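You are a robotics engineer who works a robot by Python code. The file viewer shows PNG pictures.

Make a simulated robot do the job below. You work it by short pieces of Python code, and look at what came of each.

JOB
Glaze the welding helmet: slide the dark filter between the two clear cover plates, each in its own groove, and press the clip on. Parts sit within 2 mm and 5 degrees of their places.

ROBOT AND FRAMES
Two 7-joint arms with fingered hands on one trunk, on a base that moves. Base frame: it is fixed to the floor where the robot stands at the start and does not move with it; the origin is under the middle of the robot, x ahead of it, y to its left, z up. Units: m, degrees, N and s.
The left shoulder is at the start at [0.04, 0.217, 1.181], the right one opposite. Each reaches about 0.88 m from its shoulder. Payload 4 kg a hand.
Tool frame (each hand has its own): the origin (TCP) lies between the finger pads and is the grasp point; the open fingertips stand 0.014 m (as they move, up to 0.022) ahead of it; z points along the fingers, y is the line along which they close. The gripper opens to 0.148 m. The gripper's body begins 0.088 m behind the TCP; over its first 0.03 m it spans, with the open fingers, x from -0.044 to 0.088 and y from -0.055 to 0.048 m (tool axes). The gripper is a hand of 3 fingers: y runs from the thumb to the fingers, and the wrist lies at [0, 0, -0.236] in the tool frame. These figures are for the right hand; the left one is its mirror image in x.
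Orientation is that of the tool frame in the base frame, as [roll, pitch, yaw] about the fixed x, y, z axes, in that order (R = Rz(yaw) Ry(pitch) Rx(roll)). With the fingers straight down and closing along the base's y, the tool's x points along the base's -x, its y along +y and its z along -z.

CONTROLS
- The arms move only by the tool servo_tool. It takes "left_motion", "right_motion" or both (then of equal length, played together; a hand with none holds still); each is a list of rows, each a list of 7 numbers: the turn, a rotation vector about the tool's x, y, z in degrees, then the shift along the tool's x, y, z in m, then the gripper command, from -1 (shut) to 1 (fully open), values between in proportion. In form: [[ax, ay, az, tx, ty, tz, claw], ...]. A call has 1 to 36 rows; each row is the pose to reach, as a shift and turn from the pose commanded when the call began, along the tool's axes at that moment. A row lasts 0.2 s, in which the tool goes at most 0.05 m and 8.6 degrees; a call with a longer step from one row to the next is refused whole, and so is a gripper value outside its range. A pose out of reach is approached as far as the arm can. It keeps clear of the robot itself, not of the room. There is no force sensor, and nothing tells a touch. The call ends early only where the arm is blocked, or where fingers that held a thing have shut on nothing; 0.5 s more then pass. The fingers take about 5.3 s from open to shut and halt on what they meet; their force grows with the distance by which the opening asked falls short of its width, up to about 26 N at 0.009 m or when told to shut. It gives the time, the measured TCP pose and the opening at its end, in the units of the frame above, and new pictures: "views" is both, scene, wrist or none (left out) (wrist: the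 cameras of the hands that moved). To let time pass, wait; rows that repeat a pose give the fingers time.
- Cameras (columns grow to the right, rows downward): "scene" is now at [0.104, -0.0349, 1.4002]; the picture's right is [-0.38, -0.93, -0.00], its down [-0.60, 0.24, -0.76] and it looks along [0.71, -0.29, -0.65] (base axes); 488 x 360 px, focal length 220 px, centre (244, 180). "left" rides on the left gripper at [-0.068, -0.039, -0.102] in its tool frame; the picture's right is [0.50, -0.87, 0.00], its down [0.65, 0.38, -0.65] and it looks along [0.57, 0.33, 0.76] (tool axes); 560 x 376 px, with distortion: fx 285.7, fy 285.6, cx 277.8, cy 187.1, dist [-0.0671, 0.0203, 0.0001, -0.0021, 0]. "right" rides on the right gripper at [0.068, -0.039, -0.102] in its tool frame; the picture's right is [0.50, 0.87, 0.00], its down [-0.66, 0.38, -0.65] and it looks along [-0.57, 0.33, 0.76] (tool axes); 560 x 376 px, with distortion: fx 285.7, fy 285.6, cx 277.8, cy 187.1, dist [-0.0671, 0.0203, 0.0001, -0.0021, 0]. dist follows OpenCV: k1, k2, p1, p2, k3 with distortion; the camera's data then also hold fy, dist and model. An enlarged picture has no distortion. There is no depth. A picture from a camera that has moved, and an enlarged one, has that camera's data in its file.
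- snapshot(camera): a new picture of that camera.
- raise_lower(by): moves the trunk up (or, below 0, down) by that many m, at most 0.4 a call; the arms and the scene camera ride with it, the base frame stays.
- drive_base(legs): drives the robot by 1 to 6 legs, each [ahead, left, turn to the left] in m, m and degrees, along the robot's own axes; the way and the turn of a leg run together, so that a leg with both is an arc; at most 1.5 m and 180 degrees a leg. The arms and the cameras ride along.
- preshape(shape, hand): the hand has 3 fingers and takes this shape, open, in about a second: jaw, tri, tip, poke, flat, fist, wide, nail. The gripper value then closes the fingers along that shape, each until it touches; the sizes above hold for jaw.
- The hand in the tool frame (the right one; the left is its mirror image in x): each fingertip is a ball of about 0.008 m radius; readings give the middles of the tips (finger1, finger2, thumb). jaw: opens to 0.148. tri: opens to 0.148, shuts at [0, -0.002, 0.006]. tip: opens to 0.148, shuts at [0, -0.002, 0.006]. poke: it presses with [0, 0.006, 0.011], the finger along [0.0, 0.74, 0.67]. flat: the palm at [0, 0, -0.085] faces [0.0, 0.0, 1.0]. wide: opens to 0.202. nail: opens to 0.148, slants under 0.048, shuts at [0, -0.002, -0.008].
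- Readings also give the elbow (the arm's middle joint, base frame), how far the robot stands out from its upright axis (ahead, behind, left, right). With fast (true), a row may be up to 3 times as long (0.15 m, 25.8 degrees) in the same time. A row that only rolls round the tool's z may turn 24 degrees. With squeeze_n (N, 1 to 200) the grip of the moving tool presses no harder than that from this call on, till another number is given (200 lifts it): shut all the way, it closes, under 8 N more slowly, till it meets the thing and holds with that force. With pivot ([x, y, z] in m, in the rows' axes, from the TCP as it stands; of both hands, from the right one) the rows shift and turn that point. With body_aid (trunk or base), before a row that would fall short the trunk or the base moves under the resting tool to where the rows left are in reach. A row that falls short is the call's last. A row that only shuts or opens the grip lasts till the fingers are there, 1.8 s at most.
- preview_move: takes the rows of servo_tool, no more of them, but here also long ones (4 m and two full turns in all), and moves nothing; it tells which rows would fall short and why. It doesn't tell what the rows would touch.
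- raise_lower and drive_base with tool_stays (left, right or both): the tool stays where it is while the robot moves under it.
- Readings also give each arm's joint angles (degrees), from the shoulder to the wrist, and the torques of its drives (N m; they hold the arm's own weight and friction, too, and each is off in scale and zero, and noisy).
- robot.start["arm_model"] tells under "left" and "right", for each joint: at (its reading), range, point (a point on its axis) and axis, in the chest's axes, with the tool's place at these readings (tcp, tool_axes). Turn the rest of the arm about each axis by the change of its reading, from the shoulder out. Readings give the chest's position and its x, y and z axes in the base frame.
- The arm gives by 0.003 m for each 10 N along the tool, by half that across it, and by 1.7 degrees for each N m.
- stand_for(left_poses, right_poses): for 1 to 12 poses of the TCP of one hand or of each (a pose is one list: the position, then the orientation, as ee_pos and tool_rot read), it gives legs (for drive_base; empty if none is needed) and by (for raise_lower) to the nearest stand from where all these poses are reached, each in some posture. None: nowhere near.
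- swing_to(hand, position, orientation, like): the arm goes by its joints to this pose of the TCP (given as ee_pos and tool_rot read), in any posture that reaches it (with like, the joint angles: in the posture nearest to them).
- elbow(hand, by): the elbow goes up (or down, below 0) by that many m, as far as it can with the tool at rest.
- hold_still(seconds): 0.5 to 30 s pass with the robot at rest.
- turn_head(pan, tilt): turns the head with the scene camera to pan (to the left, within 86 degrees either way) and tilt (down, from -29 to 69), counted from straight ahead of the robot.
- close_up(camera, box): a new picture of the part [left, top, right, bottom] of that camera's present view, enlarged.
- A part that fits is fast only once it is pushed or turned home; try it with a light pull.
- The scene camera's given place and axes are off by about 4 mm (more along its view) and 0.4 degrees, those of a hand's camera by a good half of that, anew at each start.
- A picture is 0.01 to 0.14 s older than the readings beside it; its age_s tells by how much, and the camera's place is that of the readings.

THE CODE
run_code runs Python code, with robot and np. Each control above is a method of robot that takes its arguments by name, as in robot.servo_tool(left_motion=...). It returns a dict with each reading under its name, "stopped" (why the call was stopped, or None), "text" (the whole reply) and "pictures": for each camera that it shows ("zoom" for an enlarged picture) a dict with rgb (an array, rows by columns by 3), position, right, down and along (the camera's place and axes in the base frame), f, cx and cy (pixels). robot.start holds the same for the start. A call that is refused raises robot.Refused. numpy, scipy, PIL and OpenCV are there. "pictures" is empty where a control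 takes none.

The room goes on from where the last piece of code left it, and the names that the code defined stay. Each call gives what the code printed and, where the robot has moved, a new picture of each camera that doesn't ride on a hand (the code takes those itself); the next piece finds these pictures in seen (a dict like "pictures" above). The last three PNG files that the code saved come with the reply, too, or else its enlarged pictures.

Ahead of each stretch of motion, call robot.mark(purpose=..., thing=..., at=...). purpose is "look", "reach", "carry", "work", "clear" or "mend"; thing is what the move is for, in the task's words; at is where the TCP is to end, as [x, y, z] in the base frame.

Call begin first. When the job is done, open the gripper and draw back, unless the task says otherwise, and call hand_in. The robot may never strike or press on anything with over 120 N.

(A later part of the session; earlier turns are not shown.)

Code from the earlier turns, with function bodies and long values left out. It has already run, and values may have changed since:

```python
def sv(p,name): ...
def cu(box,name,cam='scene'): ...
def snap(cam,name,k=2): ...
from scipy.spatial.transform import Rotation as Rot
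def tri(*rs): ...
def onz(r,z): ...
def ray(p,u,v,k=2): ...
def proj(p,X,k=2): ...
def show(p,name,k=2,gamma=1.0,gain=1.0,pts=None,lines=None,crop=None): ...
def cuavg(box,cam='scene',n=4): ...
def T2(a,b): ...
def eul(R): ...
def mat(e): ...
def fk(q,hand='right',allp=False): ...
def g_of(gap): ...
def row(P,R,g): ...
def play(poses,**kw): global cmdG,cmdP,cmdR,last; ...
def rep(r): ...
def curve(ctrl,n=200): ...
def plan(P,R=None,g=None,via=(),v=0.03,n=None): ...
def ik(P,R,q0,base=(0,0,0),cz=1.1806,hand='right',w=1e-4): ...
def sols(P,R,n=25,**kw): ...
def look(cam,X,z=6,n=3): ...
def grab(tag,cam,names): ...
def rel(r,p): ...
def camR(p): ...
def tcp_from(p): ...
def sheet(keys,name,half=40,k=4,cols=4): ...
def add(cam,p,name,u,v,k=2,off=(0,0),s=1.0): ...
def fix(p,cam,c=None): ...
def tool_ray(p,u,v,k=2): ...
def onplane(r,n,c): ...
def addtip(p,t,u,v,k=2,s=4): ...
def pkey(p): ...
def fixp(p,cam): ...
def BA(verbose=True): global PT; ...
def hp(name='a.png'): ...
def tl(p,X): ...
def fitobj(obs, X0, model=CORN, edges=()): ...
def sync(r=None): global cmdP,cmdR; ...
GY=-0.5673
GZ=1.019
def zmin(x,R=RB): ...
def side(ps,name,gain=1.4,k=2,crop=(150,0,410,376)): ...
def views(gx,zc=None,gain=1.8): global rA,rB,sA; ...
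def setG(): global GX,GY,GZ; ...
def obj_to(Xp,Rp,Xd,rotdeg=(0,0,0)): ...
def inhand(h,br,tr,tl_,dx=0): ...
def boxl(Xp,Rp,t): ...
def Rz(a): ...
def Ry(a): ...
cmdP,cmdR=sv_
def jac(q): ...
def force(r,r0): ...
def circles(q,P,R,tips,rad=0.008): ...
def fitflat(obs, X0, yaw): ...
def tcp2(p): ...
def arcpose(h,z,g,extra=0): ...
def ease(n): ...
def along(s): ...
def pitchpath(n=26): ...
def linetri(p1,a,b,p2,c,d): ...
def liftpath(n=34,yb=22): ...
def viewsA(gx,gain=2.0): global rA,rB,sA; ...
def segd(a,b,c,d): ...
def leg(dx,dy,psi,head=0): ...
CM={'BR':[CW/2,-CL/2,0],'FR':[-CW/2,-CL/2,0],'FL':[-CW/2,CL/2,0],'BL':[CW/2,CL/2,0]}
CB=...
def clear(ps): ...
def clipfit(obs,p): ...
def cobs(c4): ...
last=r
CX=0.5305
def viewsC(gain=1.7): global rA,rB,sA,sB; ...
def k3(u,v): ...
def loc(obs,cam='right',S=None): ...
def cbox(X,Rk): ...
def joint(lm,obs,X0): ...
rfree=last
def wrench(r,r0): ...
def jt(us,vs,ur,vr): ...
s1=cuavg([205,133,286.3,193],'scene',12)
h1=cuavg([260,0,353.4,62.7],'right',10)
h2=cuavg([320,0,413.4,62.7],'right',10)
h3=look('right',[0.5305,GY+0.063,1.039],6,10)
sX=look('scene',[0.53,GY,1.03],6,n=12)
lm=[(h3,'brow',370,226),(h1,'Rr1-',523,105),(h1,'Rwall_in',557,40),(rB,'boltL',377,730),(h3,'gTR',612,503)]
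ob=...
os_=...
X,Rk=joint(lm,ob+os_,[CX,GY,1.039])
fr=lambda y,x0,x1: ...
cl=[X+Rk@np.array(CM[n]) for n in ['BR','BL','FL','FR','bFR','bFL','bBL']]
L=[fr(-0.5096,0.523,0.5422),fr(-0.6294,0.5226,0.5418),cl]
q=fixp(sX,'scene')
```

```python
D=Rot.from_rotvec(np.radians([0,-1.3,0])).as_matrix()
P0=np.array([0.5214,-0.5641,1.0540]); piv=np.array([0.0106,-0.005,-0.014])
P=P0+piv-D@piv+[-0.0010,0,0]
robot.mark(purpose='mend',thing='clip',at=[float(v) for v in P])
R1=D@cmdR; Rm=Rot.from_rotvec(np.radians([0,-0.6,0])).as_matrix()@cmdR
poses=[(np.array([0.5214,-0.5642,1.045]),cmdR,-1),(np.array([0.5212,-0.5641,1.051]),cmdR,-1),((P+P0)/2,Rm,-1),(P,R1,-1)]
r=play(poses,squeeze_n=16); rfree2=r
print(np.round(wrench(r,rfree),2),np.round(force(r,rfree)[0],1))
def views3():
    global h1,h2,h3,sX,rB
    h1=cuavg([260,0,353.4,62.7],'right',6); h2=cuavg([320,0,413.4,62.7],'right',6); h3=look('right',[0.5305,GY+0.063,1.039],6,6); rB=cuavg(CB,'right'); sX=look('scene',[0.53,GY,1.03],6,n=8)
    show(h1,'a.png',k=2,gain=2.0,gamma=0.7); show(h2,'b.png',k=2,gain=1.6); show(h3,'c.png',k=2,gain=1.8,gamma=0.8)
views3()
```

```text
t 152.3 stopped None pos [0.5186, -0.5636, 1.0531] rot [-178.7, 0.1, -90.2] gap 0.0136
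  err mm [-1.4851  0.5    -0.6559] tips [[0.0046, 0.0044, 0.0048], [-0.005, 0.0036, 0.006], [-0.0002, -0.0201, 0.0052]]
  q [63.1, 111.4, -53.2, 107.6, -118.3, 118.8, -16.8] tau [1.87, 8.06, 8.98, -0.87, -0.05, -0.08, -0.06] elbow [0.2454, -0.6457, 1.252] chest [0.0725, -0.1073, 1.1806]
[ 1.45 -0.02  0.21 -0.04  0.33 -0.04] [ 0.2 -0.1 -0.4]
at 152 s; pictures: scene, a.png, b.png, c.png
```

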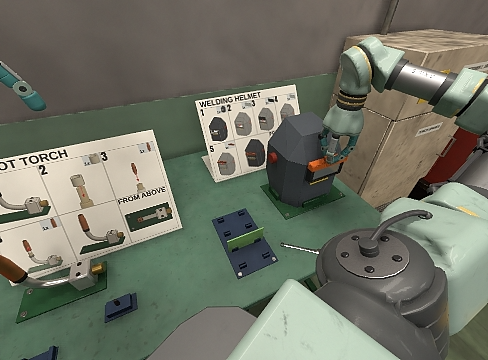

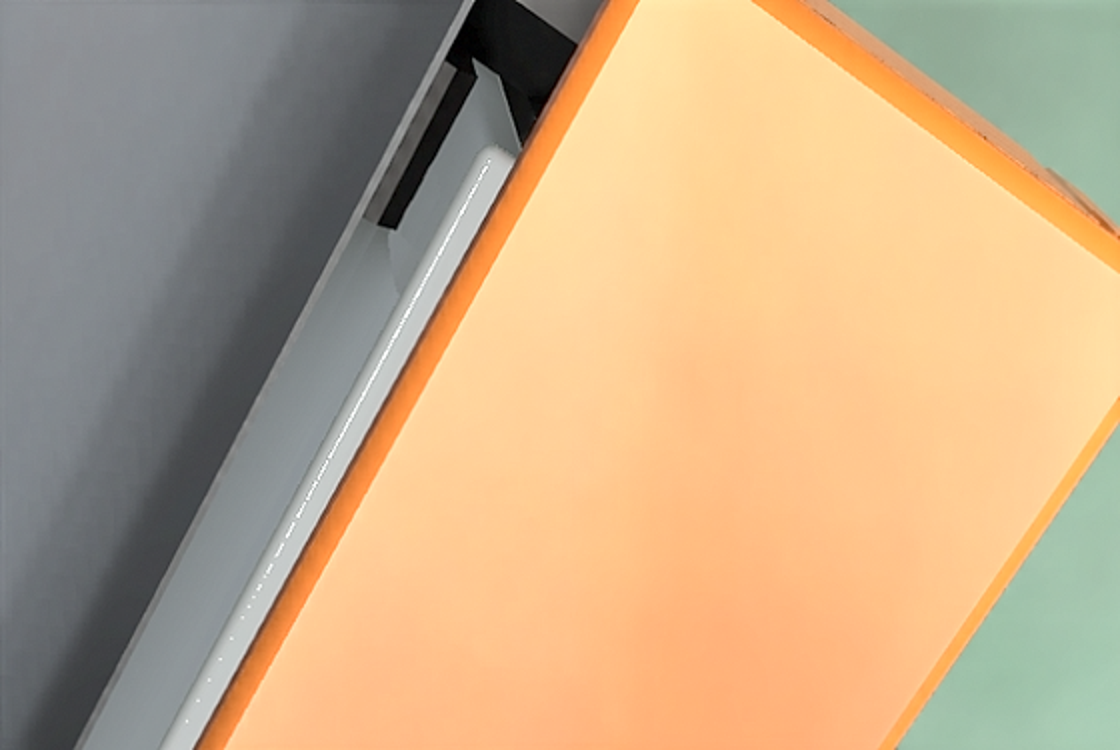

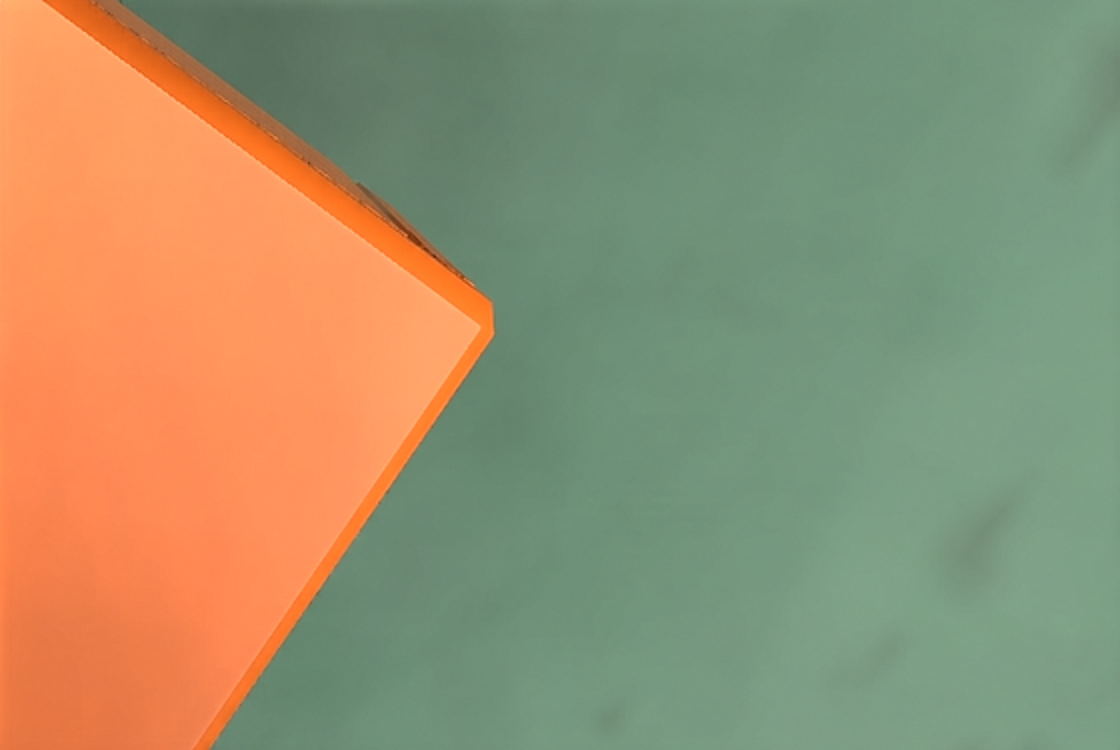

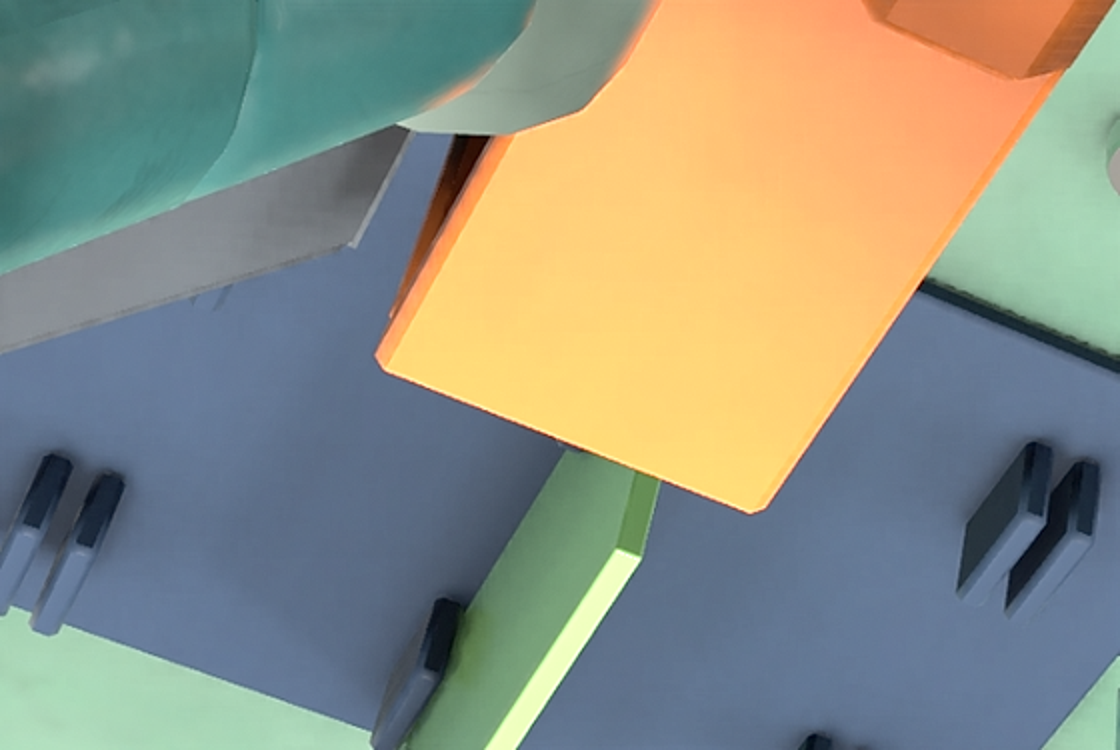

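```python
show(sX,'a.png',k=3,gain=1.7); show(rB,'b.png',k=2,gain=1.7); show(sX,'c.png',k=10,gain=2.0,gamma=0.7,crop=(900,1600,1900,3050))
```

```text
at 152 s; pictures: a.png, b.png, c.png
```

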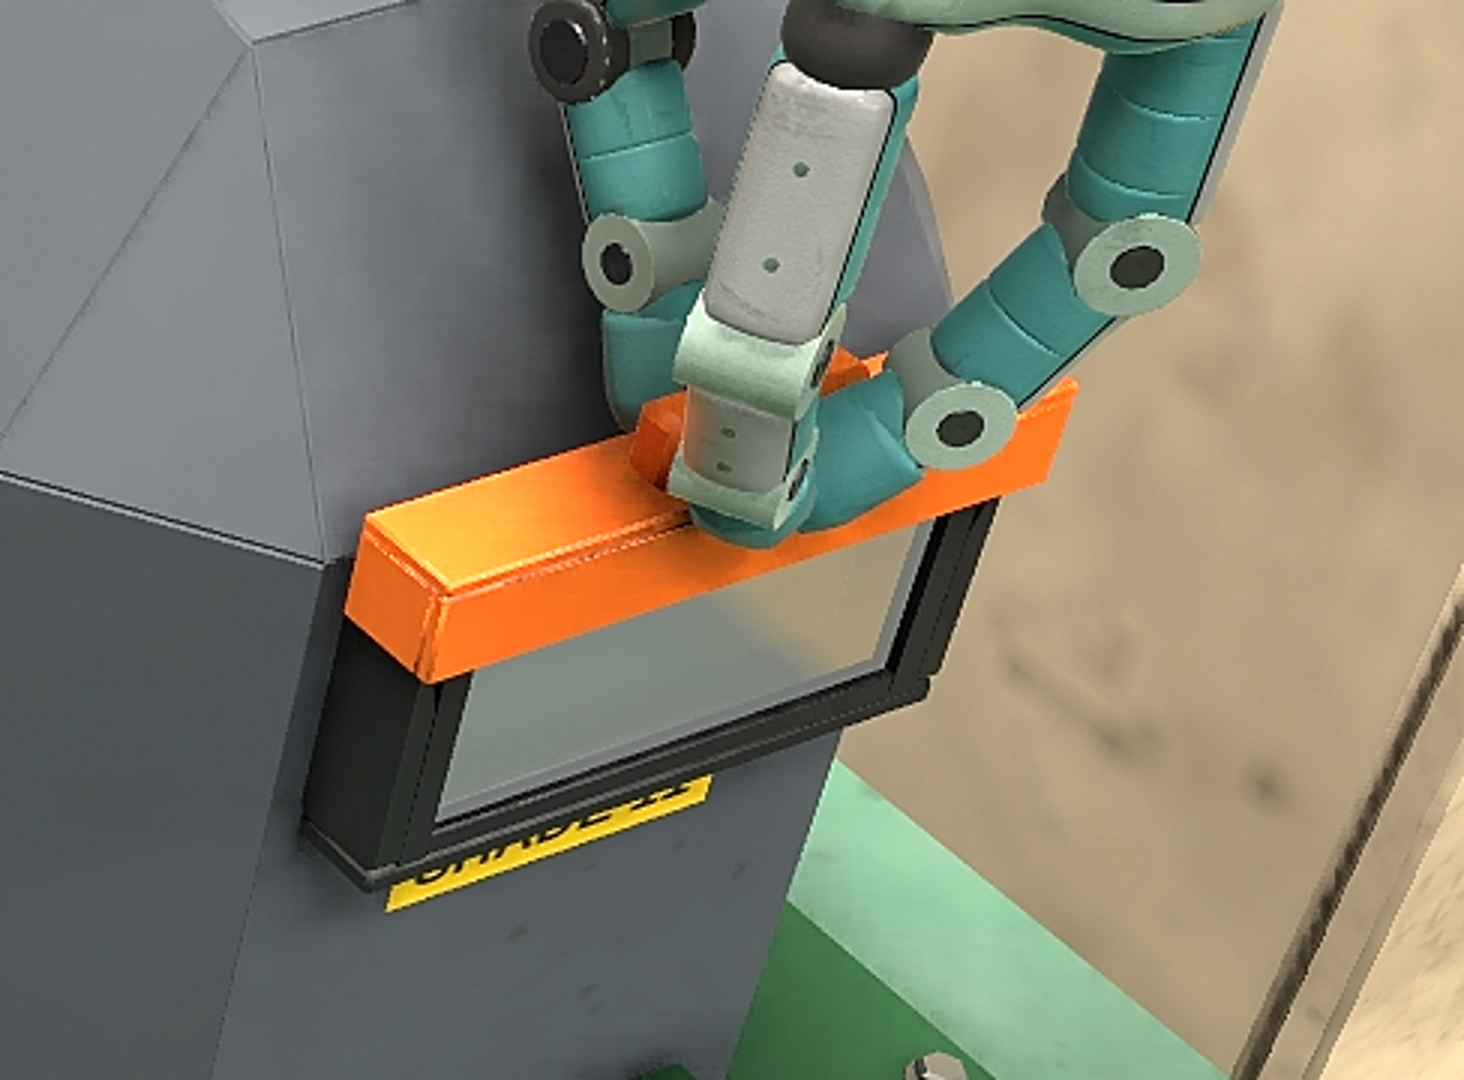

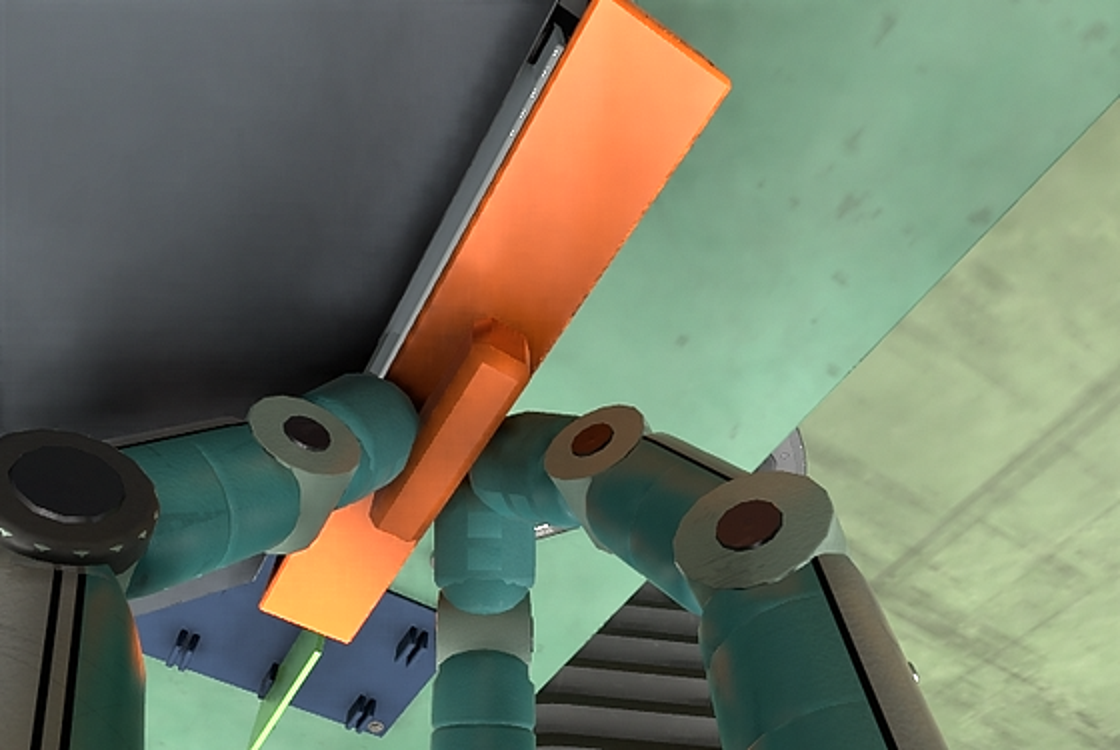

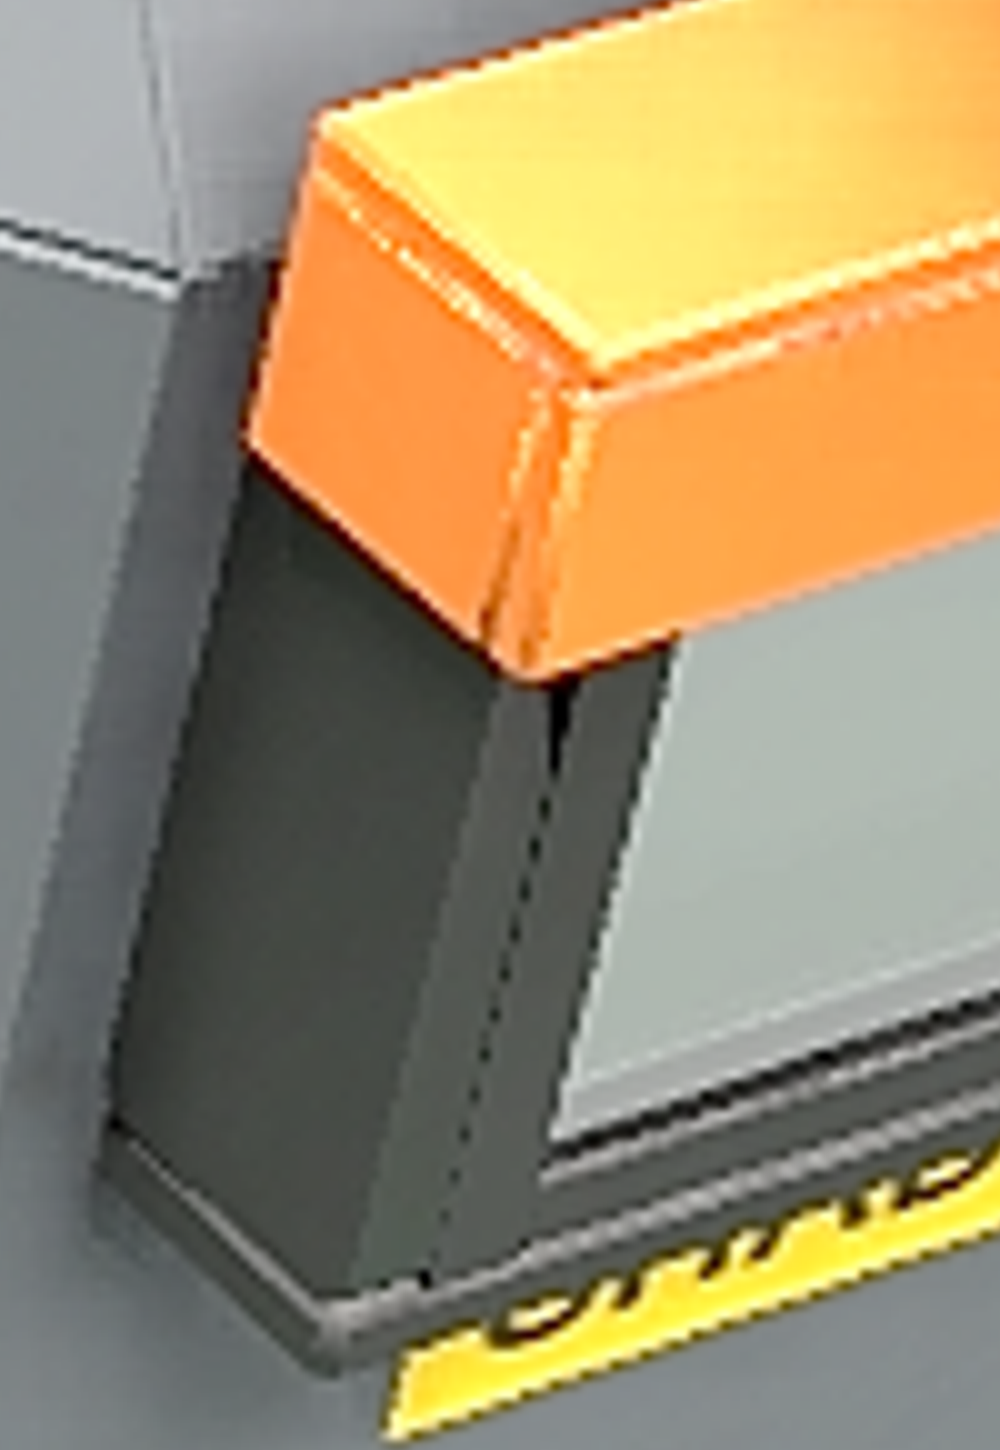

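```python
Xload,Rload=X,Rk
def k10(u,v): return ((u+900+.5)/5-.5,(v+1600+.5)/5-.5)
loc([(sX,'brow',*k3(325,565)),(sX,'crest',*k3(253,42)),(sX,'r4b+',*k3(397,863))],'scene')
lm=[(h3,'brow',355,247),(h1,'Rr1f-',459,67),(h1,'Rr1f+',378,224),(rB,'boltL',377,728),(h3,'gTR',632,558)]
ob=[(h2,'right','FR',480,327),(h3,'right','BL',386,370),(h3,'right','FL',753,513),(h1,'right','BL','BR',638,0),(h1,'right','BL','BR',223,749),(h2,'right','FR','BR',43,0),(h2,'right','FR','FL',190,749)]
os_=[(sX,'scene',n,*k10(u,v)) for n,u,v in [('BL',325,115),('FL',598,355),('bBL',243,440),('bFL',530,686)]]+[(sX,'scene','bFR',*k3(1046,481))]
X,Rk=joint(lm,ob,[CX,GY,1.039]); X,Rk=joint(lm,ob+os_,[CX,GY,1.039])
for n in ['bBL','bFL','bFR','bBR']: print(n,(X+Rk@CM[n])*1e3,(Xload+Rload@CM[n])*1e3)
```

```text
pose corr [-0.0502 -0.0246  0.0458 -0.0059 -0.0019 -0.0008] res [0.8 0.3 0.5]
rel [-2.235   0.5914 18.4949] rot [ 1.0488  0.007  -0.5256] pose [-0.1443 -1.448   0.2361 -0.0266 -0.0757  0.1072] rms 0.7493224529595139 in tool [ 0.0046 -0.0107  0.0143]
rel [-1.9514  0.2012 20.2399] rot [ 0.0444  0.3191 -0.224 ] pose [-0.1158 -1.2873 -0.1506 -0.0109 -0.0595  0.0906] rms 0.9617088381133179 in tool [ 0.0048 -0.011   0.013 ]
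bBL [ 539.2811 -506.1009 1022.4258] [ 541.2289 -506.1439 1020.0627]
bFL [ 518.1046 -506.0181 1022.5438] [ 520.0719 -506.1657 1020.9815]
bFR [ 517.61   -632.4864 1022.4472] [ 520.1879 -632.6345 1020.651 ]
bBR [ 538.7865 -632.5691 1022.3292] [ 541.3448 -632.6127 1019.7322]
at 152 s; pictures: none, as the robot has not moved
```

```python
P=cmdP+[0.0007,-0.0002,-0.0045]
robot.mark(purpose='work',thing='clip',at=[0.5206,-0.5642,1.047])
r=play(plan(P,n=4))
print(np.round(wrench(r,rfree),2),np.round(force(r,rfree)[0],1))
views3(); show(sX,'b.png',k=3,gain=1.7)
```

```text
t 154.1 stopped None pos [0.5205, -0.564, 1.051] rot [-178.5, 0.1, -90.1] gap 0.0135
  err mm [-0.2851  0.3     1.7441] tips [[0.0046, 0.0044, 0.0048], [-0.005, 0.0036, 0.006], [-0.0002, -0.0201, 0.0052]]
  q [63.3, 111.2, -54.2, 107.5, -118.1, 117.9, -16.4] tau [2.67, 8.29, 8.75, -1.19, -0.33, -0.34, -0.05] elbow [0.2461, -0.6438, 1.2473] chest [0.0724, -0.1073, 1.1806]
[ 2.48  1.15  1.41 -0.06  0.8  -0.03] [-0.3  1.2  0. ]
at 154 s; pictures: scene, a.png, c.png, b.png
```

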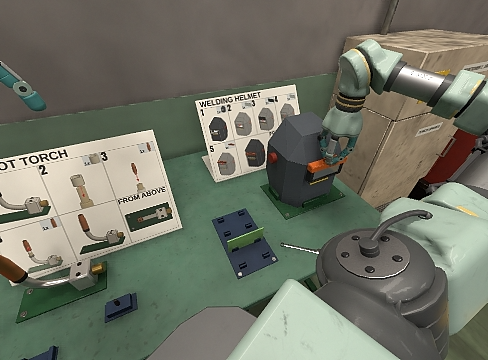

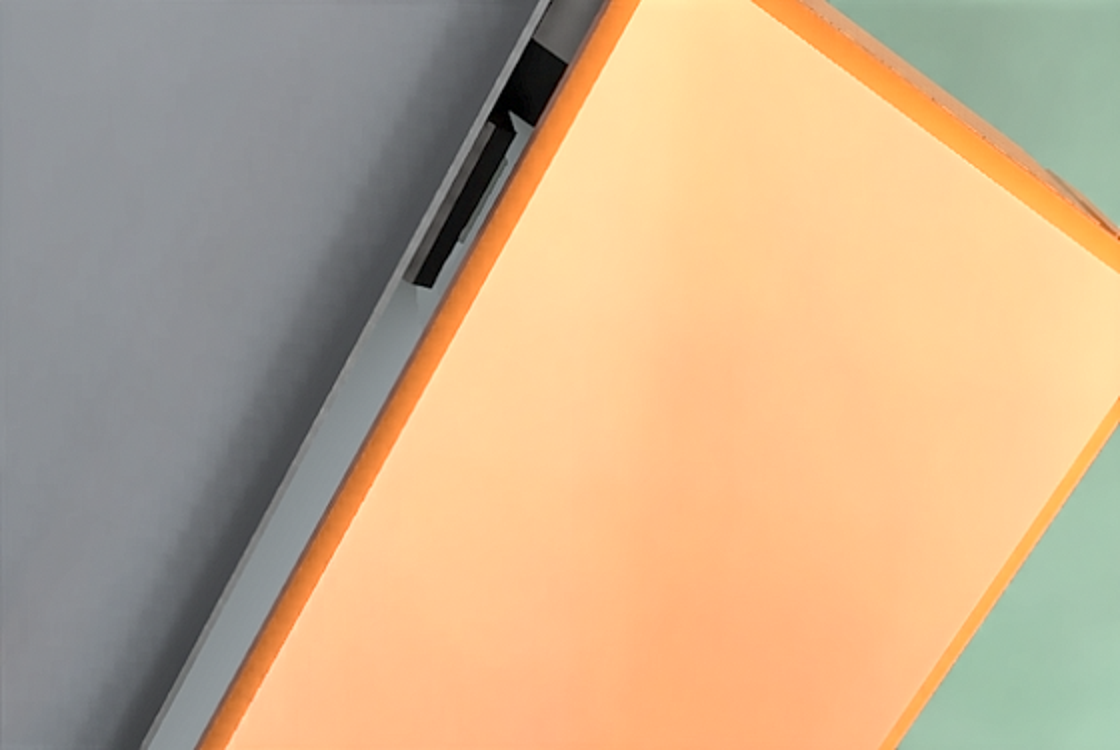

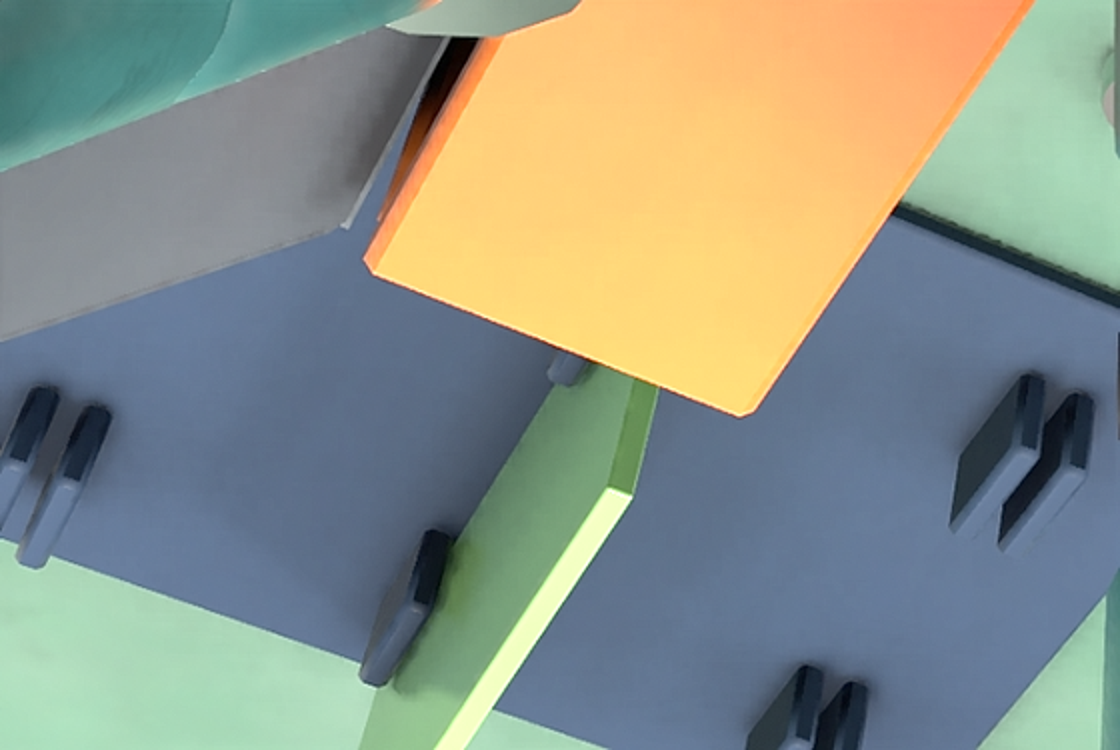

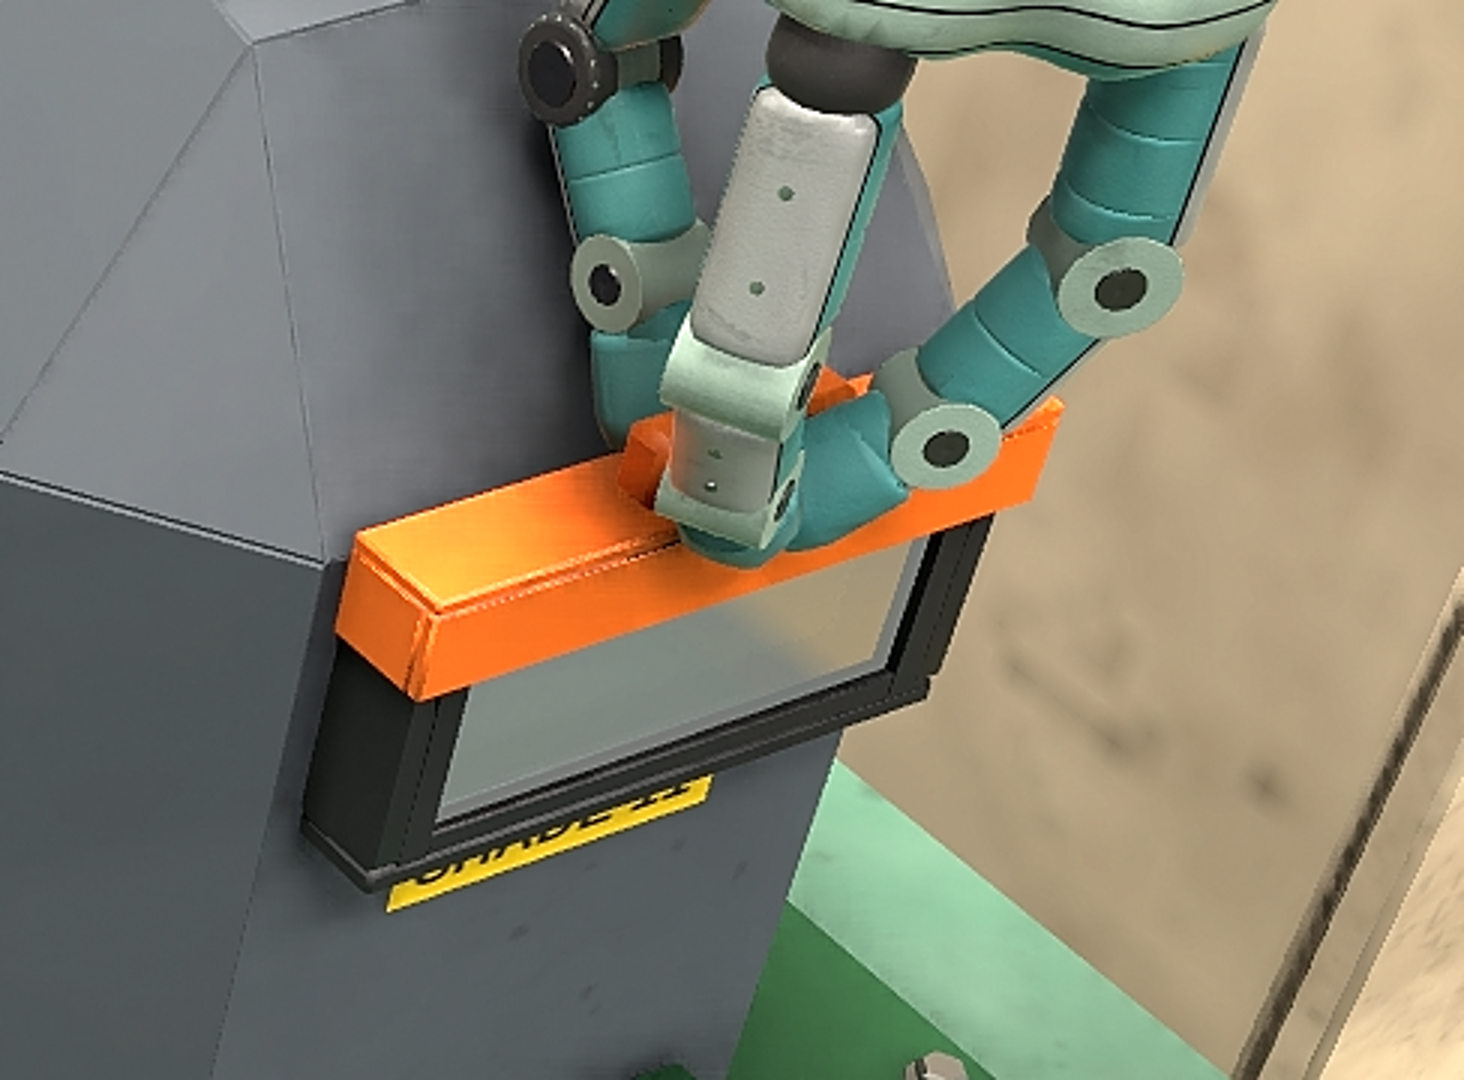

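```python
rin=last
loc([(sX,'brow',*k3(325,565)),(sX,'crest',*k3(253,43)),(sX,'r4b+',*k3(397,864))],'scene')
lm=[(h3,'brow',348,227),(h1,'Rr1f-',498,127),(h1,'Rr1f+',413,284),(h3,'gTR',622,497)]
ob=[(h2,'right','FR',480,327),(h3,'right','BL',374,274),(h3,'right','FL',742,416),(h1,'right','BL','BR',639,0),(h1,'right','BL','BR',224,749),(h2,'right','FR','BR',43,0),(h2,'right','FR','FL',190,749)]
os_=[(sX,'scene',n,*k3(u,v)) for n,u,v in [('BL',357,533),('FL',440,605),('bBL',334,631),('bFL',418,703),('bFR',1034,500)]]
X,Rk=joint(lm,ob,[CX,GY,1.039]); X,Rk=joint(lm,ob+os_,[CX,GY,1.039])
for n in ['bBL','bFL','bFR','bBR']: print(n,(X+Rk@CM[n])*1e3)
```

```text
pose corr [-0.0547 -0.0394  0.0352 -0.0004 -0.0023 -0.0025] res [0.6 0.2 0.4]
rel [-0.6546  0.1706 13.7253] rot [ 1.1993 -0.2548 -0.4726] pose [-0.2977 -0.5398  1.3169  0.0367 -0.0457  0.1103] rms 0.753303675407086 in tool [ 0.0047 -0.0106  0.0144]
rel [-0.3736 -0.2407 15.5112] rot [ 0.1459  0.6434 -0.1619] pose [-0.2828 -0.3849  0.9167  0.0498 -0.0196  0.0986] rms 0.9785263343277066 in tool [ 0.005  -0.0109  0.013 ]
bBL [ 540.6861 -506.4983 1017.7498]
bFL [ 519.5105 -506.4387 1017.9877]
bFR [ 519.1513 -632.9071 1017.6677]
bBR [ 540.3268 -632.9666 1017.4298]
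at 154 s; pictures: none, as the robot has not moved
```

```python
P=cmdP+[0.0,0.0001,-0.0088]
r=play(plan(P,n=5),squeeze_n=20)
print(np.round(wrench(r,rin),2),np.round(force(r,rin)[0],1))
views3(); show(sX,'b.png',k=3,gain=1.7)
```

```text
t 155.3 stopped None pos [0.5189, -0.565, 1.0462] rot [-178.2, 0.0, -90.2] gap 0.0137
  err mm [-1.8851 -0.8     5.7441] tips [[0.0046, 0.0044, 0.0048], [-0.0049, 0.0042, 0.0045], [-0.0002, -0.0201, 0.0052]]
  q [63.8, 111.3, -55.3, 107.7, -117.8, 116.6, -15.6] tau [-0.7, 5.49, 3.48, -0.25, -0.11, -0.3, 0.04] elbow [0.2445, -0.6454, 1.2465] chest [0.0707, -0.1063, 1.1817]
[ 0.85 -0.43 18.46 -0.06  0.52  0.08] [-0.6 -0.4 17.4]
at 155 s; pictures: scene, a.png, c.png, b.png
```

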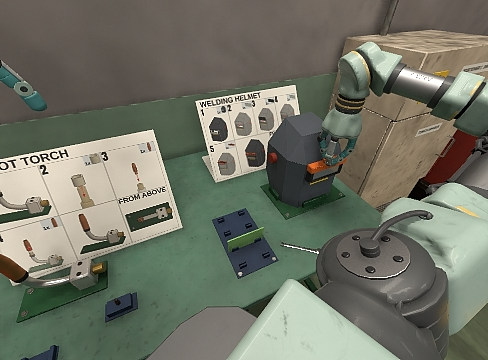

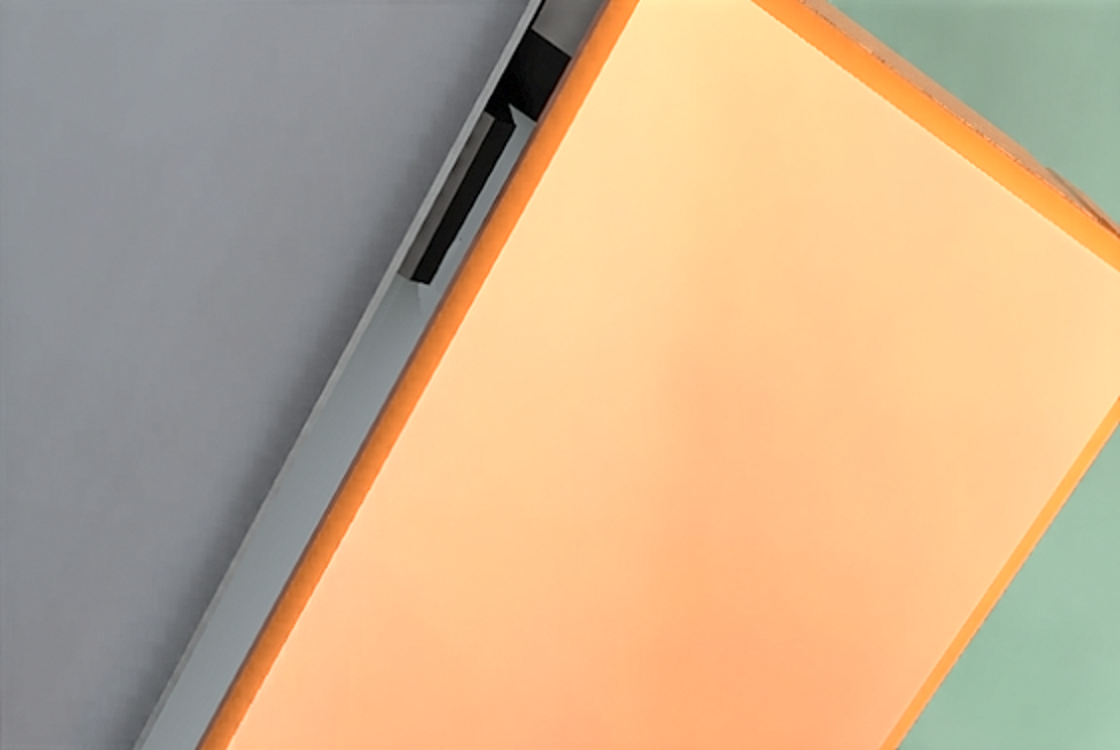

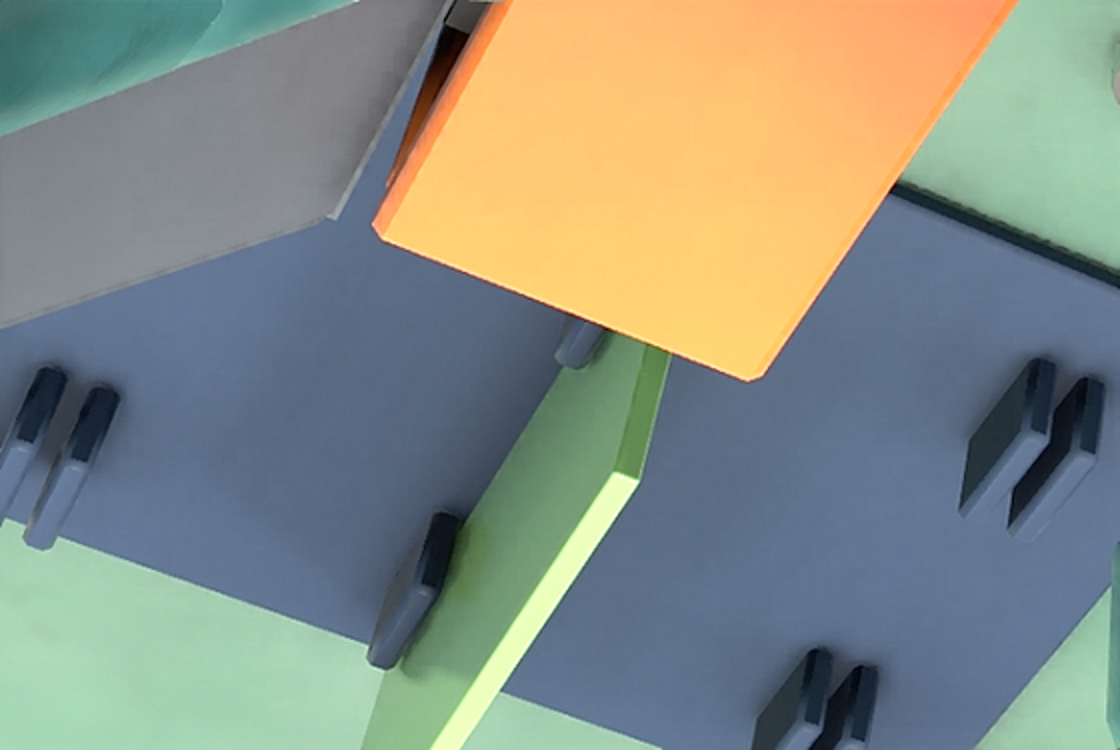

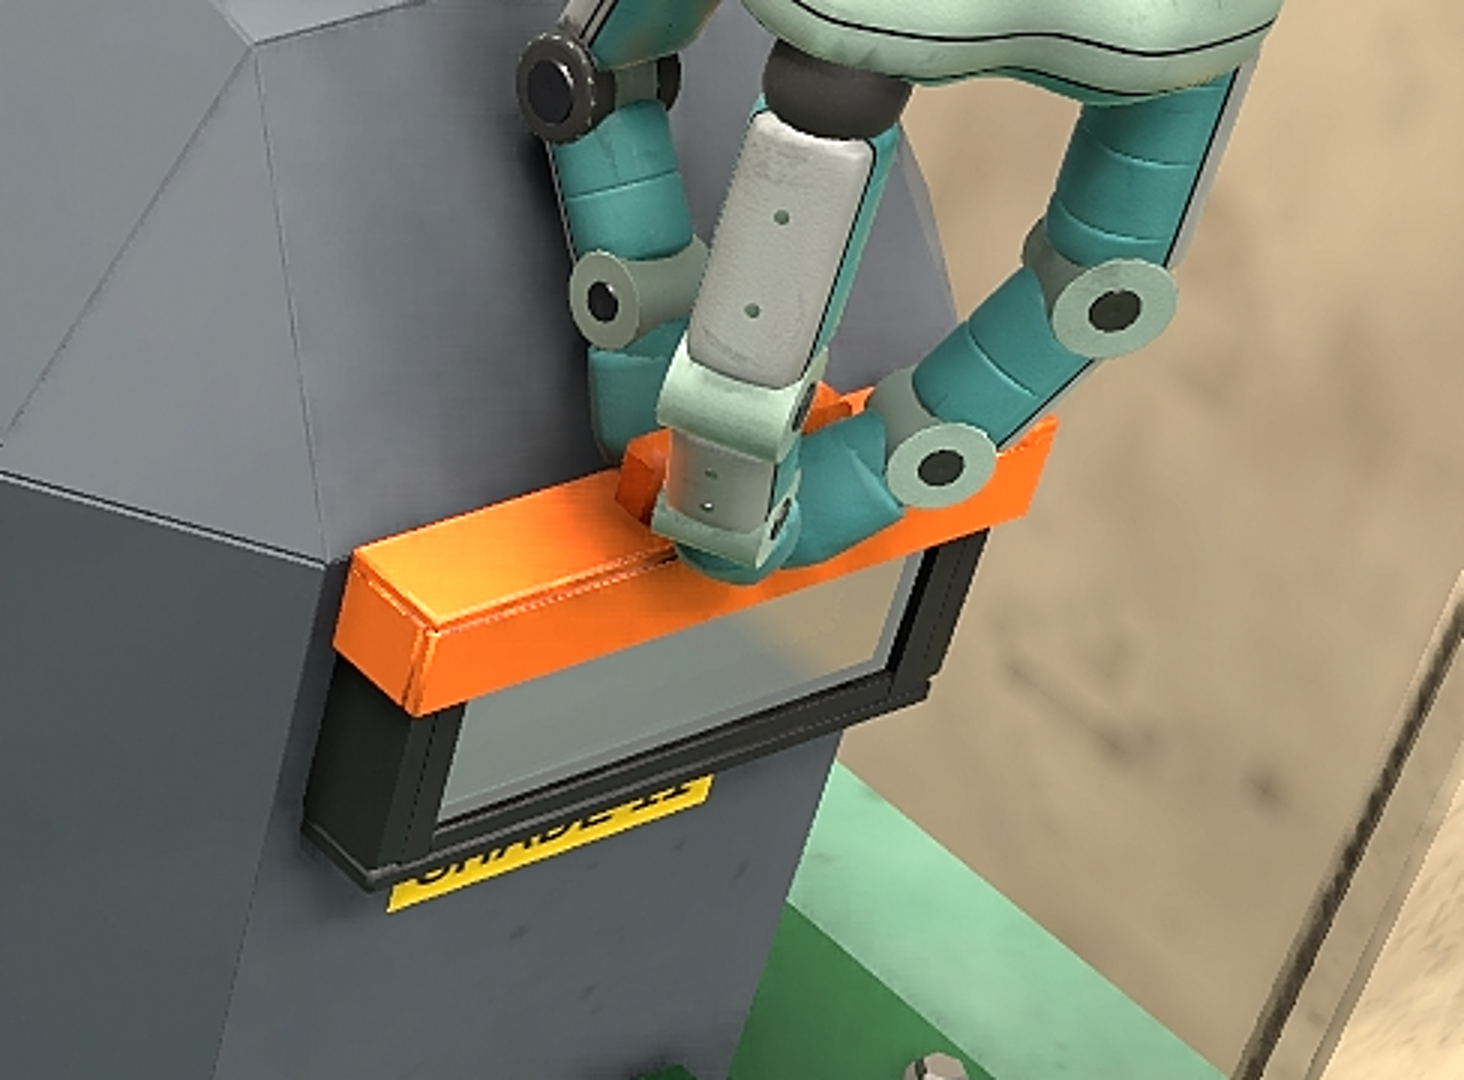

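```python
sSeat=sX
loc([(sX,'brow',*k3(327,565)),(sX,'crest',*k3(254,44)),(sX,'r4b+',*k3(398,864))],'scene')
lm=[(h3,'brow',337,217),(h1,'Rr1f-',495,118),(h1,'Rr1f+',410,280),(h3,'gTR',628,481)]
ob=[(h2,'right','FR',480,327),(h3,'right','BL',384,240),(h3,'right','FL',750,381),(h1,'right','BL','BR',639,0),(h1,'right','BL','BR',226,749),(h2,'right','FR','BR',43,0),(h2,'right','FR','FL',190,749)]
os_=[(sX,'scene',n,*k3(u,v)) for n,u,v in [('BL',355,550),('FL',436,621),('bBL',332,647),('bFL',415,718),('bFR',1028,516)]]
X,Rk=joint(lm,ob,[CX,GY,1.039]); X,Rk=joint(lm,ob+os_,[CX,GY,1.039])
for n in ['bBL','bFL','bFR','bBR']: print(n,(X+Rk@CM[n])*1e3)
show(rB,'a.png',k=2,gain=1.7)
```

```text
pose corr [-0.0217 -0.0689  0.1819  0.0048 -0.0018 -0.0006] res [0.9 0.5 0.4]
rel [-1.2242  0.5933 11.3146] rot [ 1.1358 -0.585  -0.4294] pose [ 0.3916 -0.2976  0.878   0.0186 -0.06    0.1274] rms 0.8096196918901668 in tool [ 0.0047 -0.0105  0.0144]
rel [-0.9535  0.2795 12.9031] rot [ 0.1496  0.457  -0.149 ] pose [ 0.3781 -0.1687  0.5515  0.0298 -0.0347  0.1213] rms 0.9819248895651401 in tool [ 0.0049 -0.0107  0.0131]
bBL [ 540.1522 -505.9745 1015.1801]
bFL [ 518.976  -505.9197 1015.3491]
bFR [ 518.6457 -632.3881 1015.0201]
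bBR [ 539.8219 -632.4429 1014.8511]
at 155 s; pictures: a.png
```

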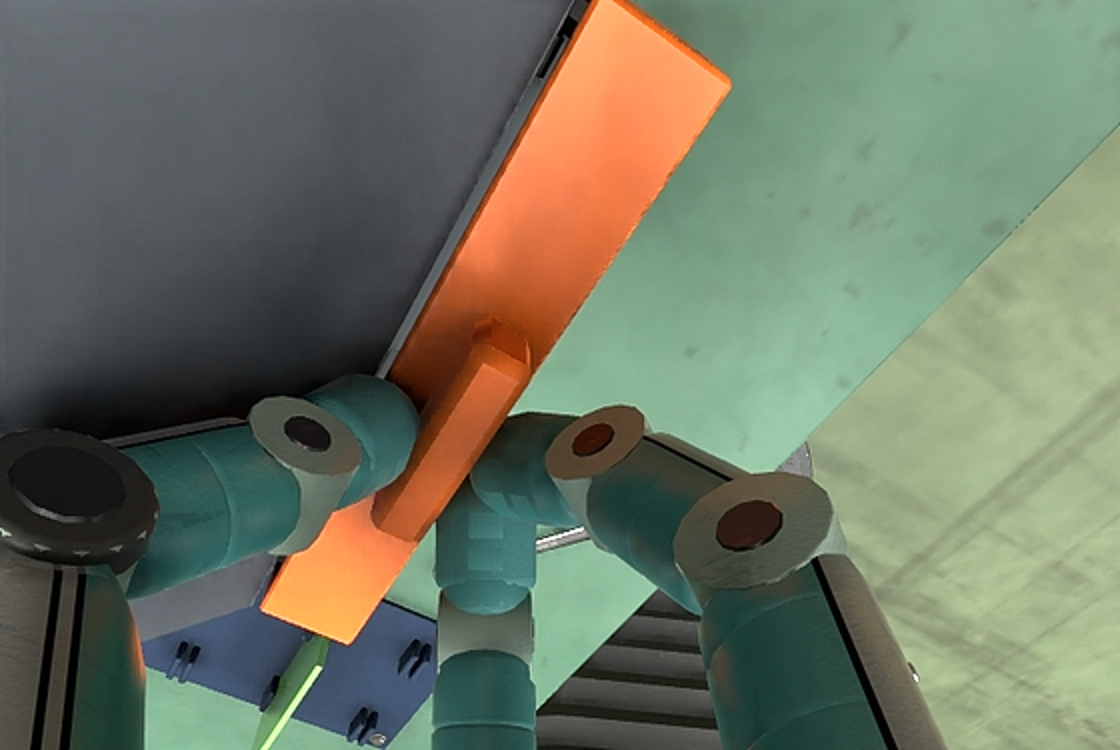

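```python
P=cmdP+[0.0008,0.0,-0.0042]
r=play(plan(P,n=3))
print(np.round(wrench(r,rin),2),np.round(force(r,rin)[0],1))
views3(); show(sX,'b.png',k=3,gain=1.7)
```

```text
t 156.1 stopped None pos [0.5188, -0.5649, 1.046] rot [-177.8, -0.1, -90.3] gap 0.0139
  err mm [-2.7851 -0.7     9.7441] tips [[0.0046, 0.0044, 0.0048], [-0.0049, 0.0042, 0.0045], [-0.0002, -0.0201, 0.0052]]
  q [65.2, 110.9, -56.1, 107.5, -118.8, 117.3, -16.1] tau [-4.9, 2.65, -0.27, 0.25, -0.68, -0.38, 0.04] elbow [0.2456, -0.6453, 1.2416] chest [0.0693, -0.1049, 1.1815]
[-4.51  0.99 30.11  0.27 -1.05  0.11] [-0.9  1.7 31.9]
at 156 s; pictures: scene, a.png, c.png, b.png
```

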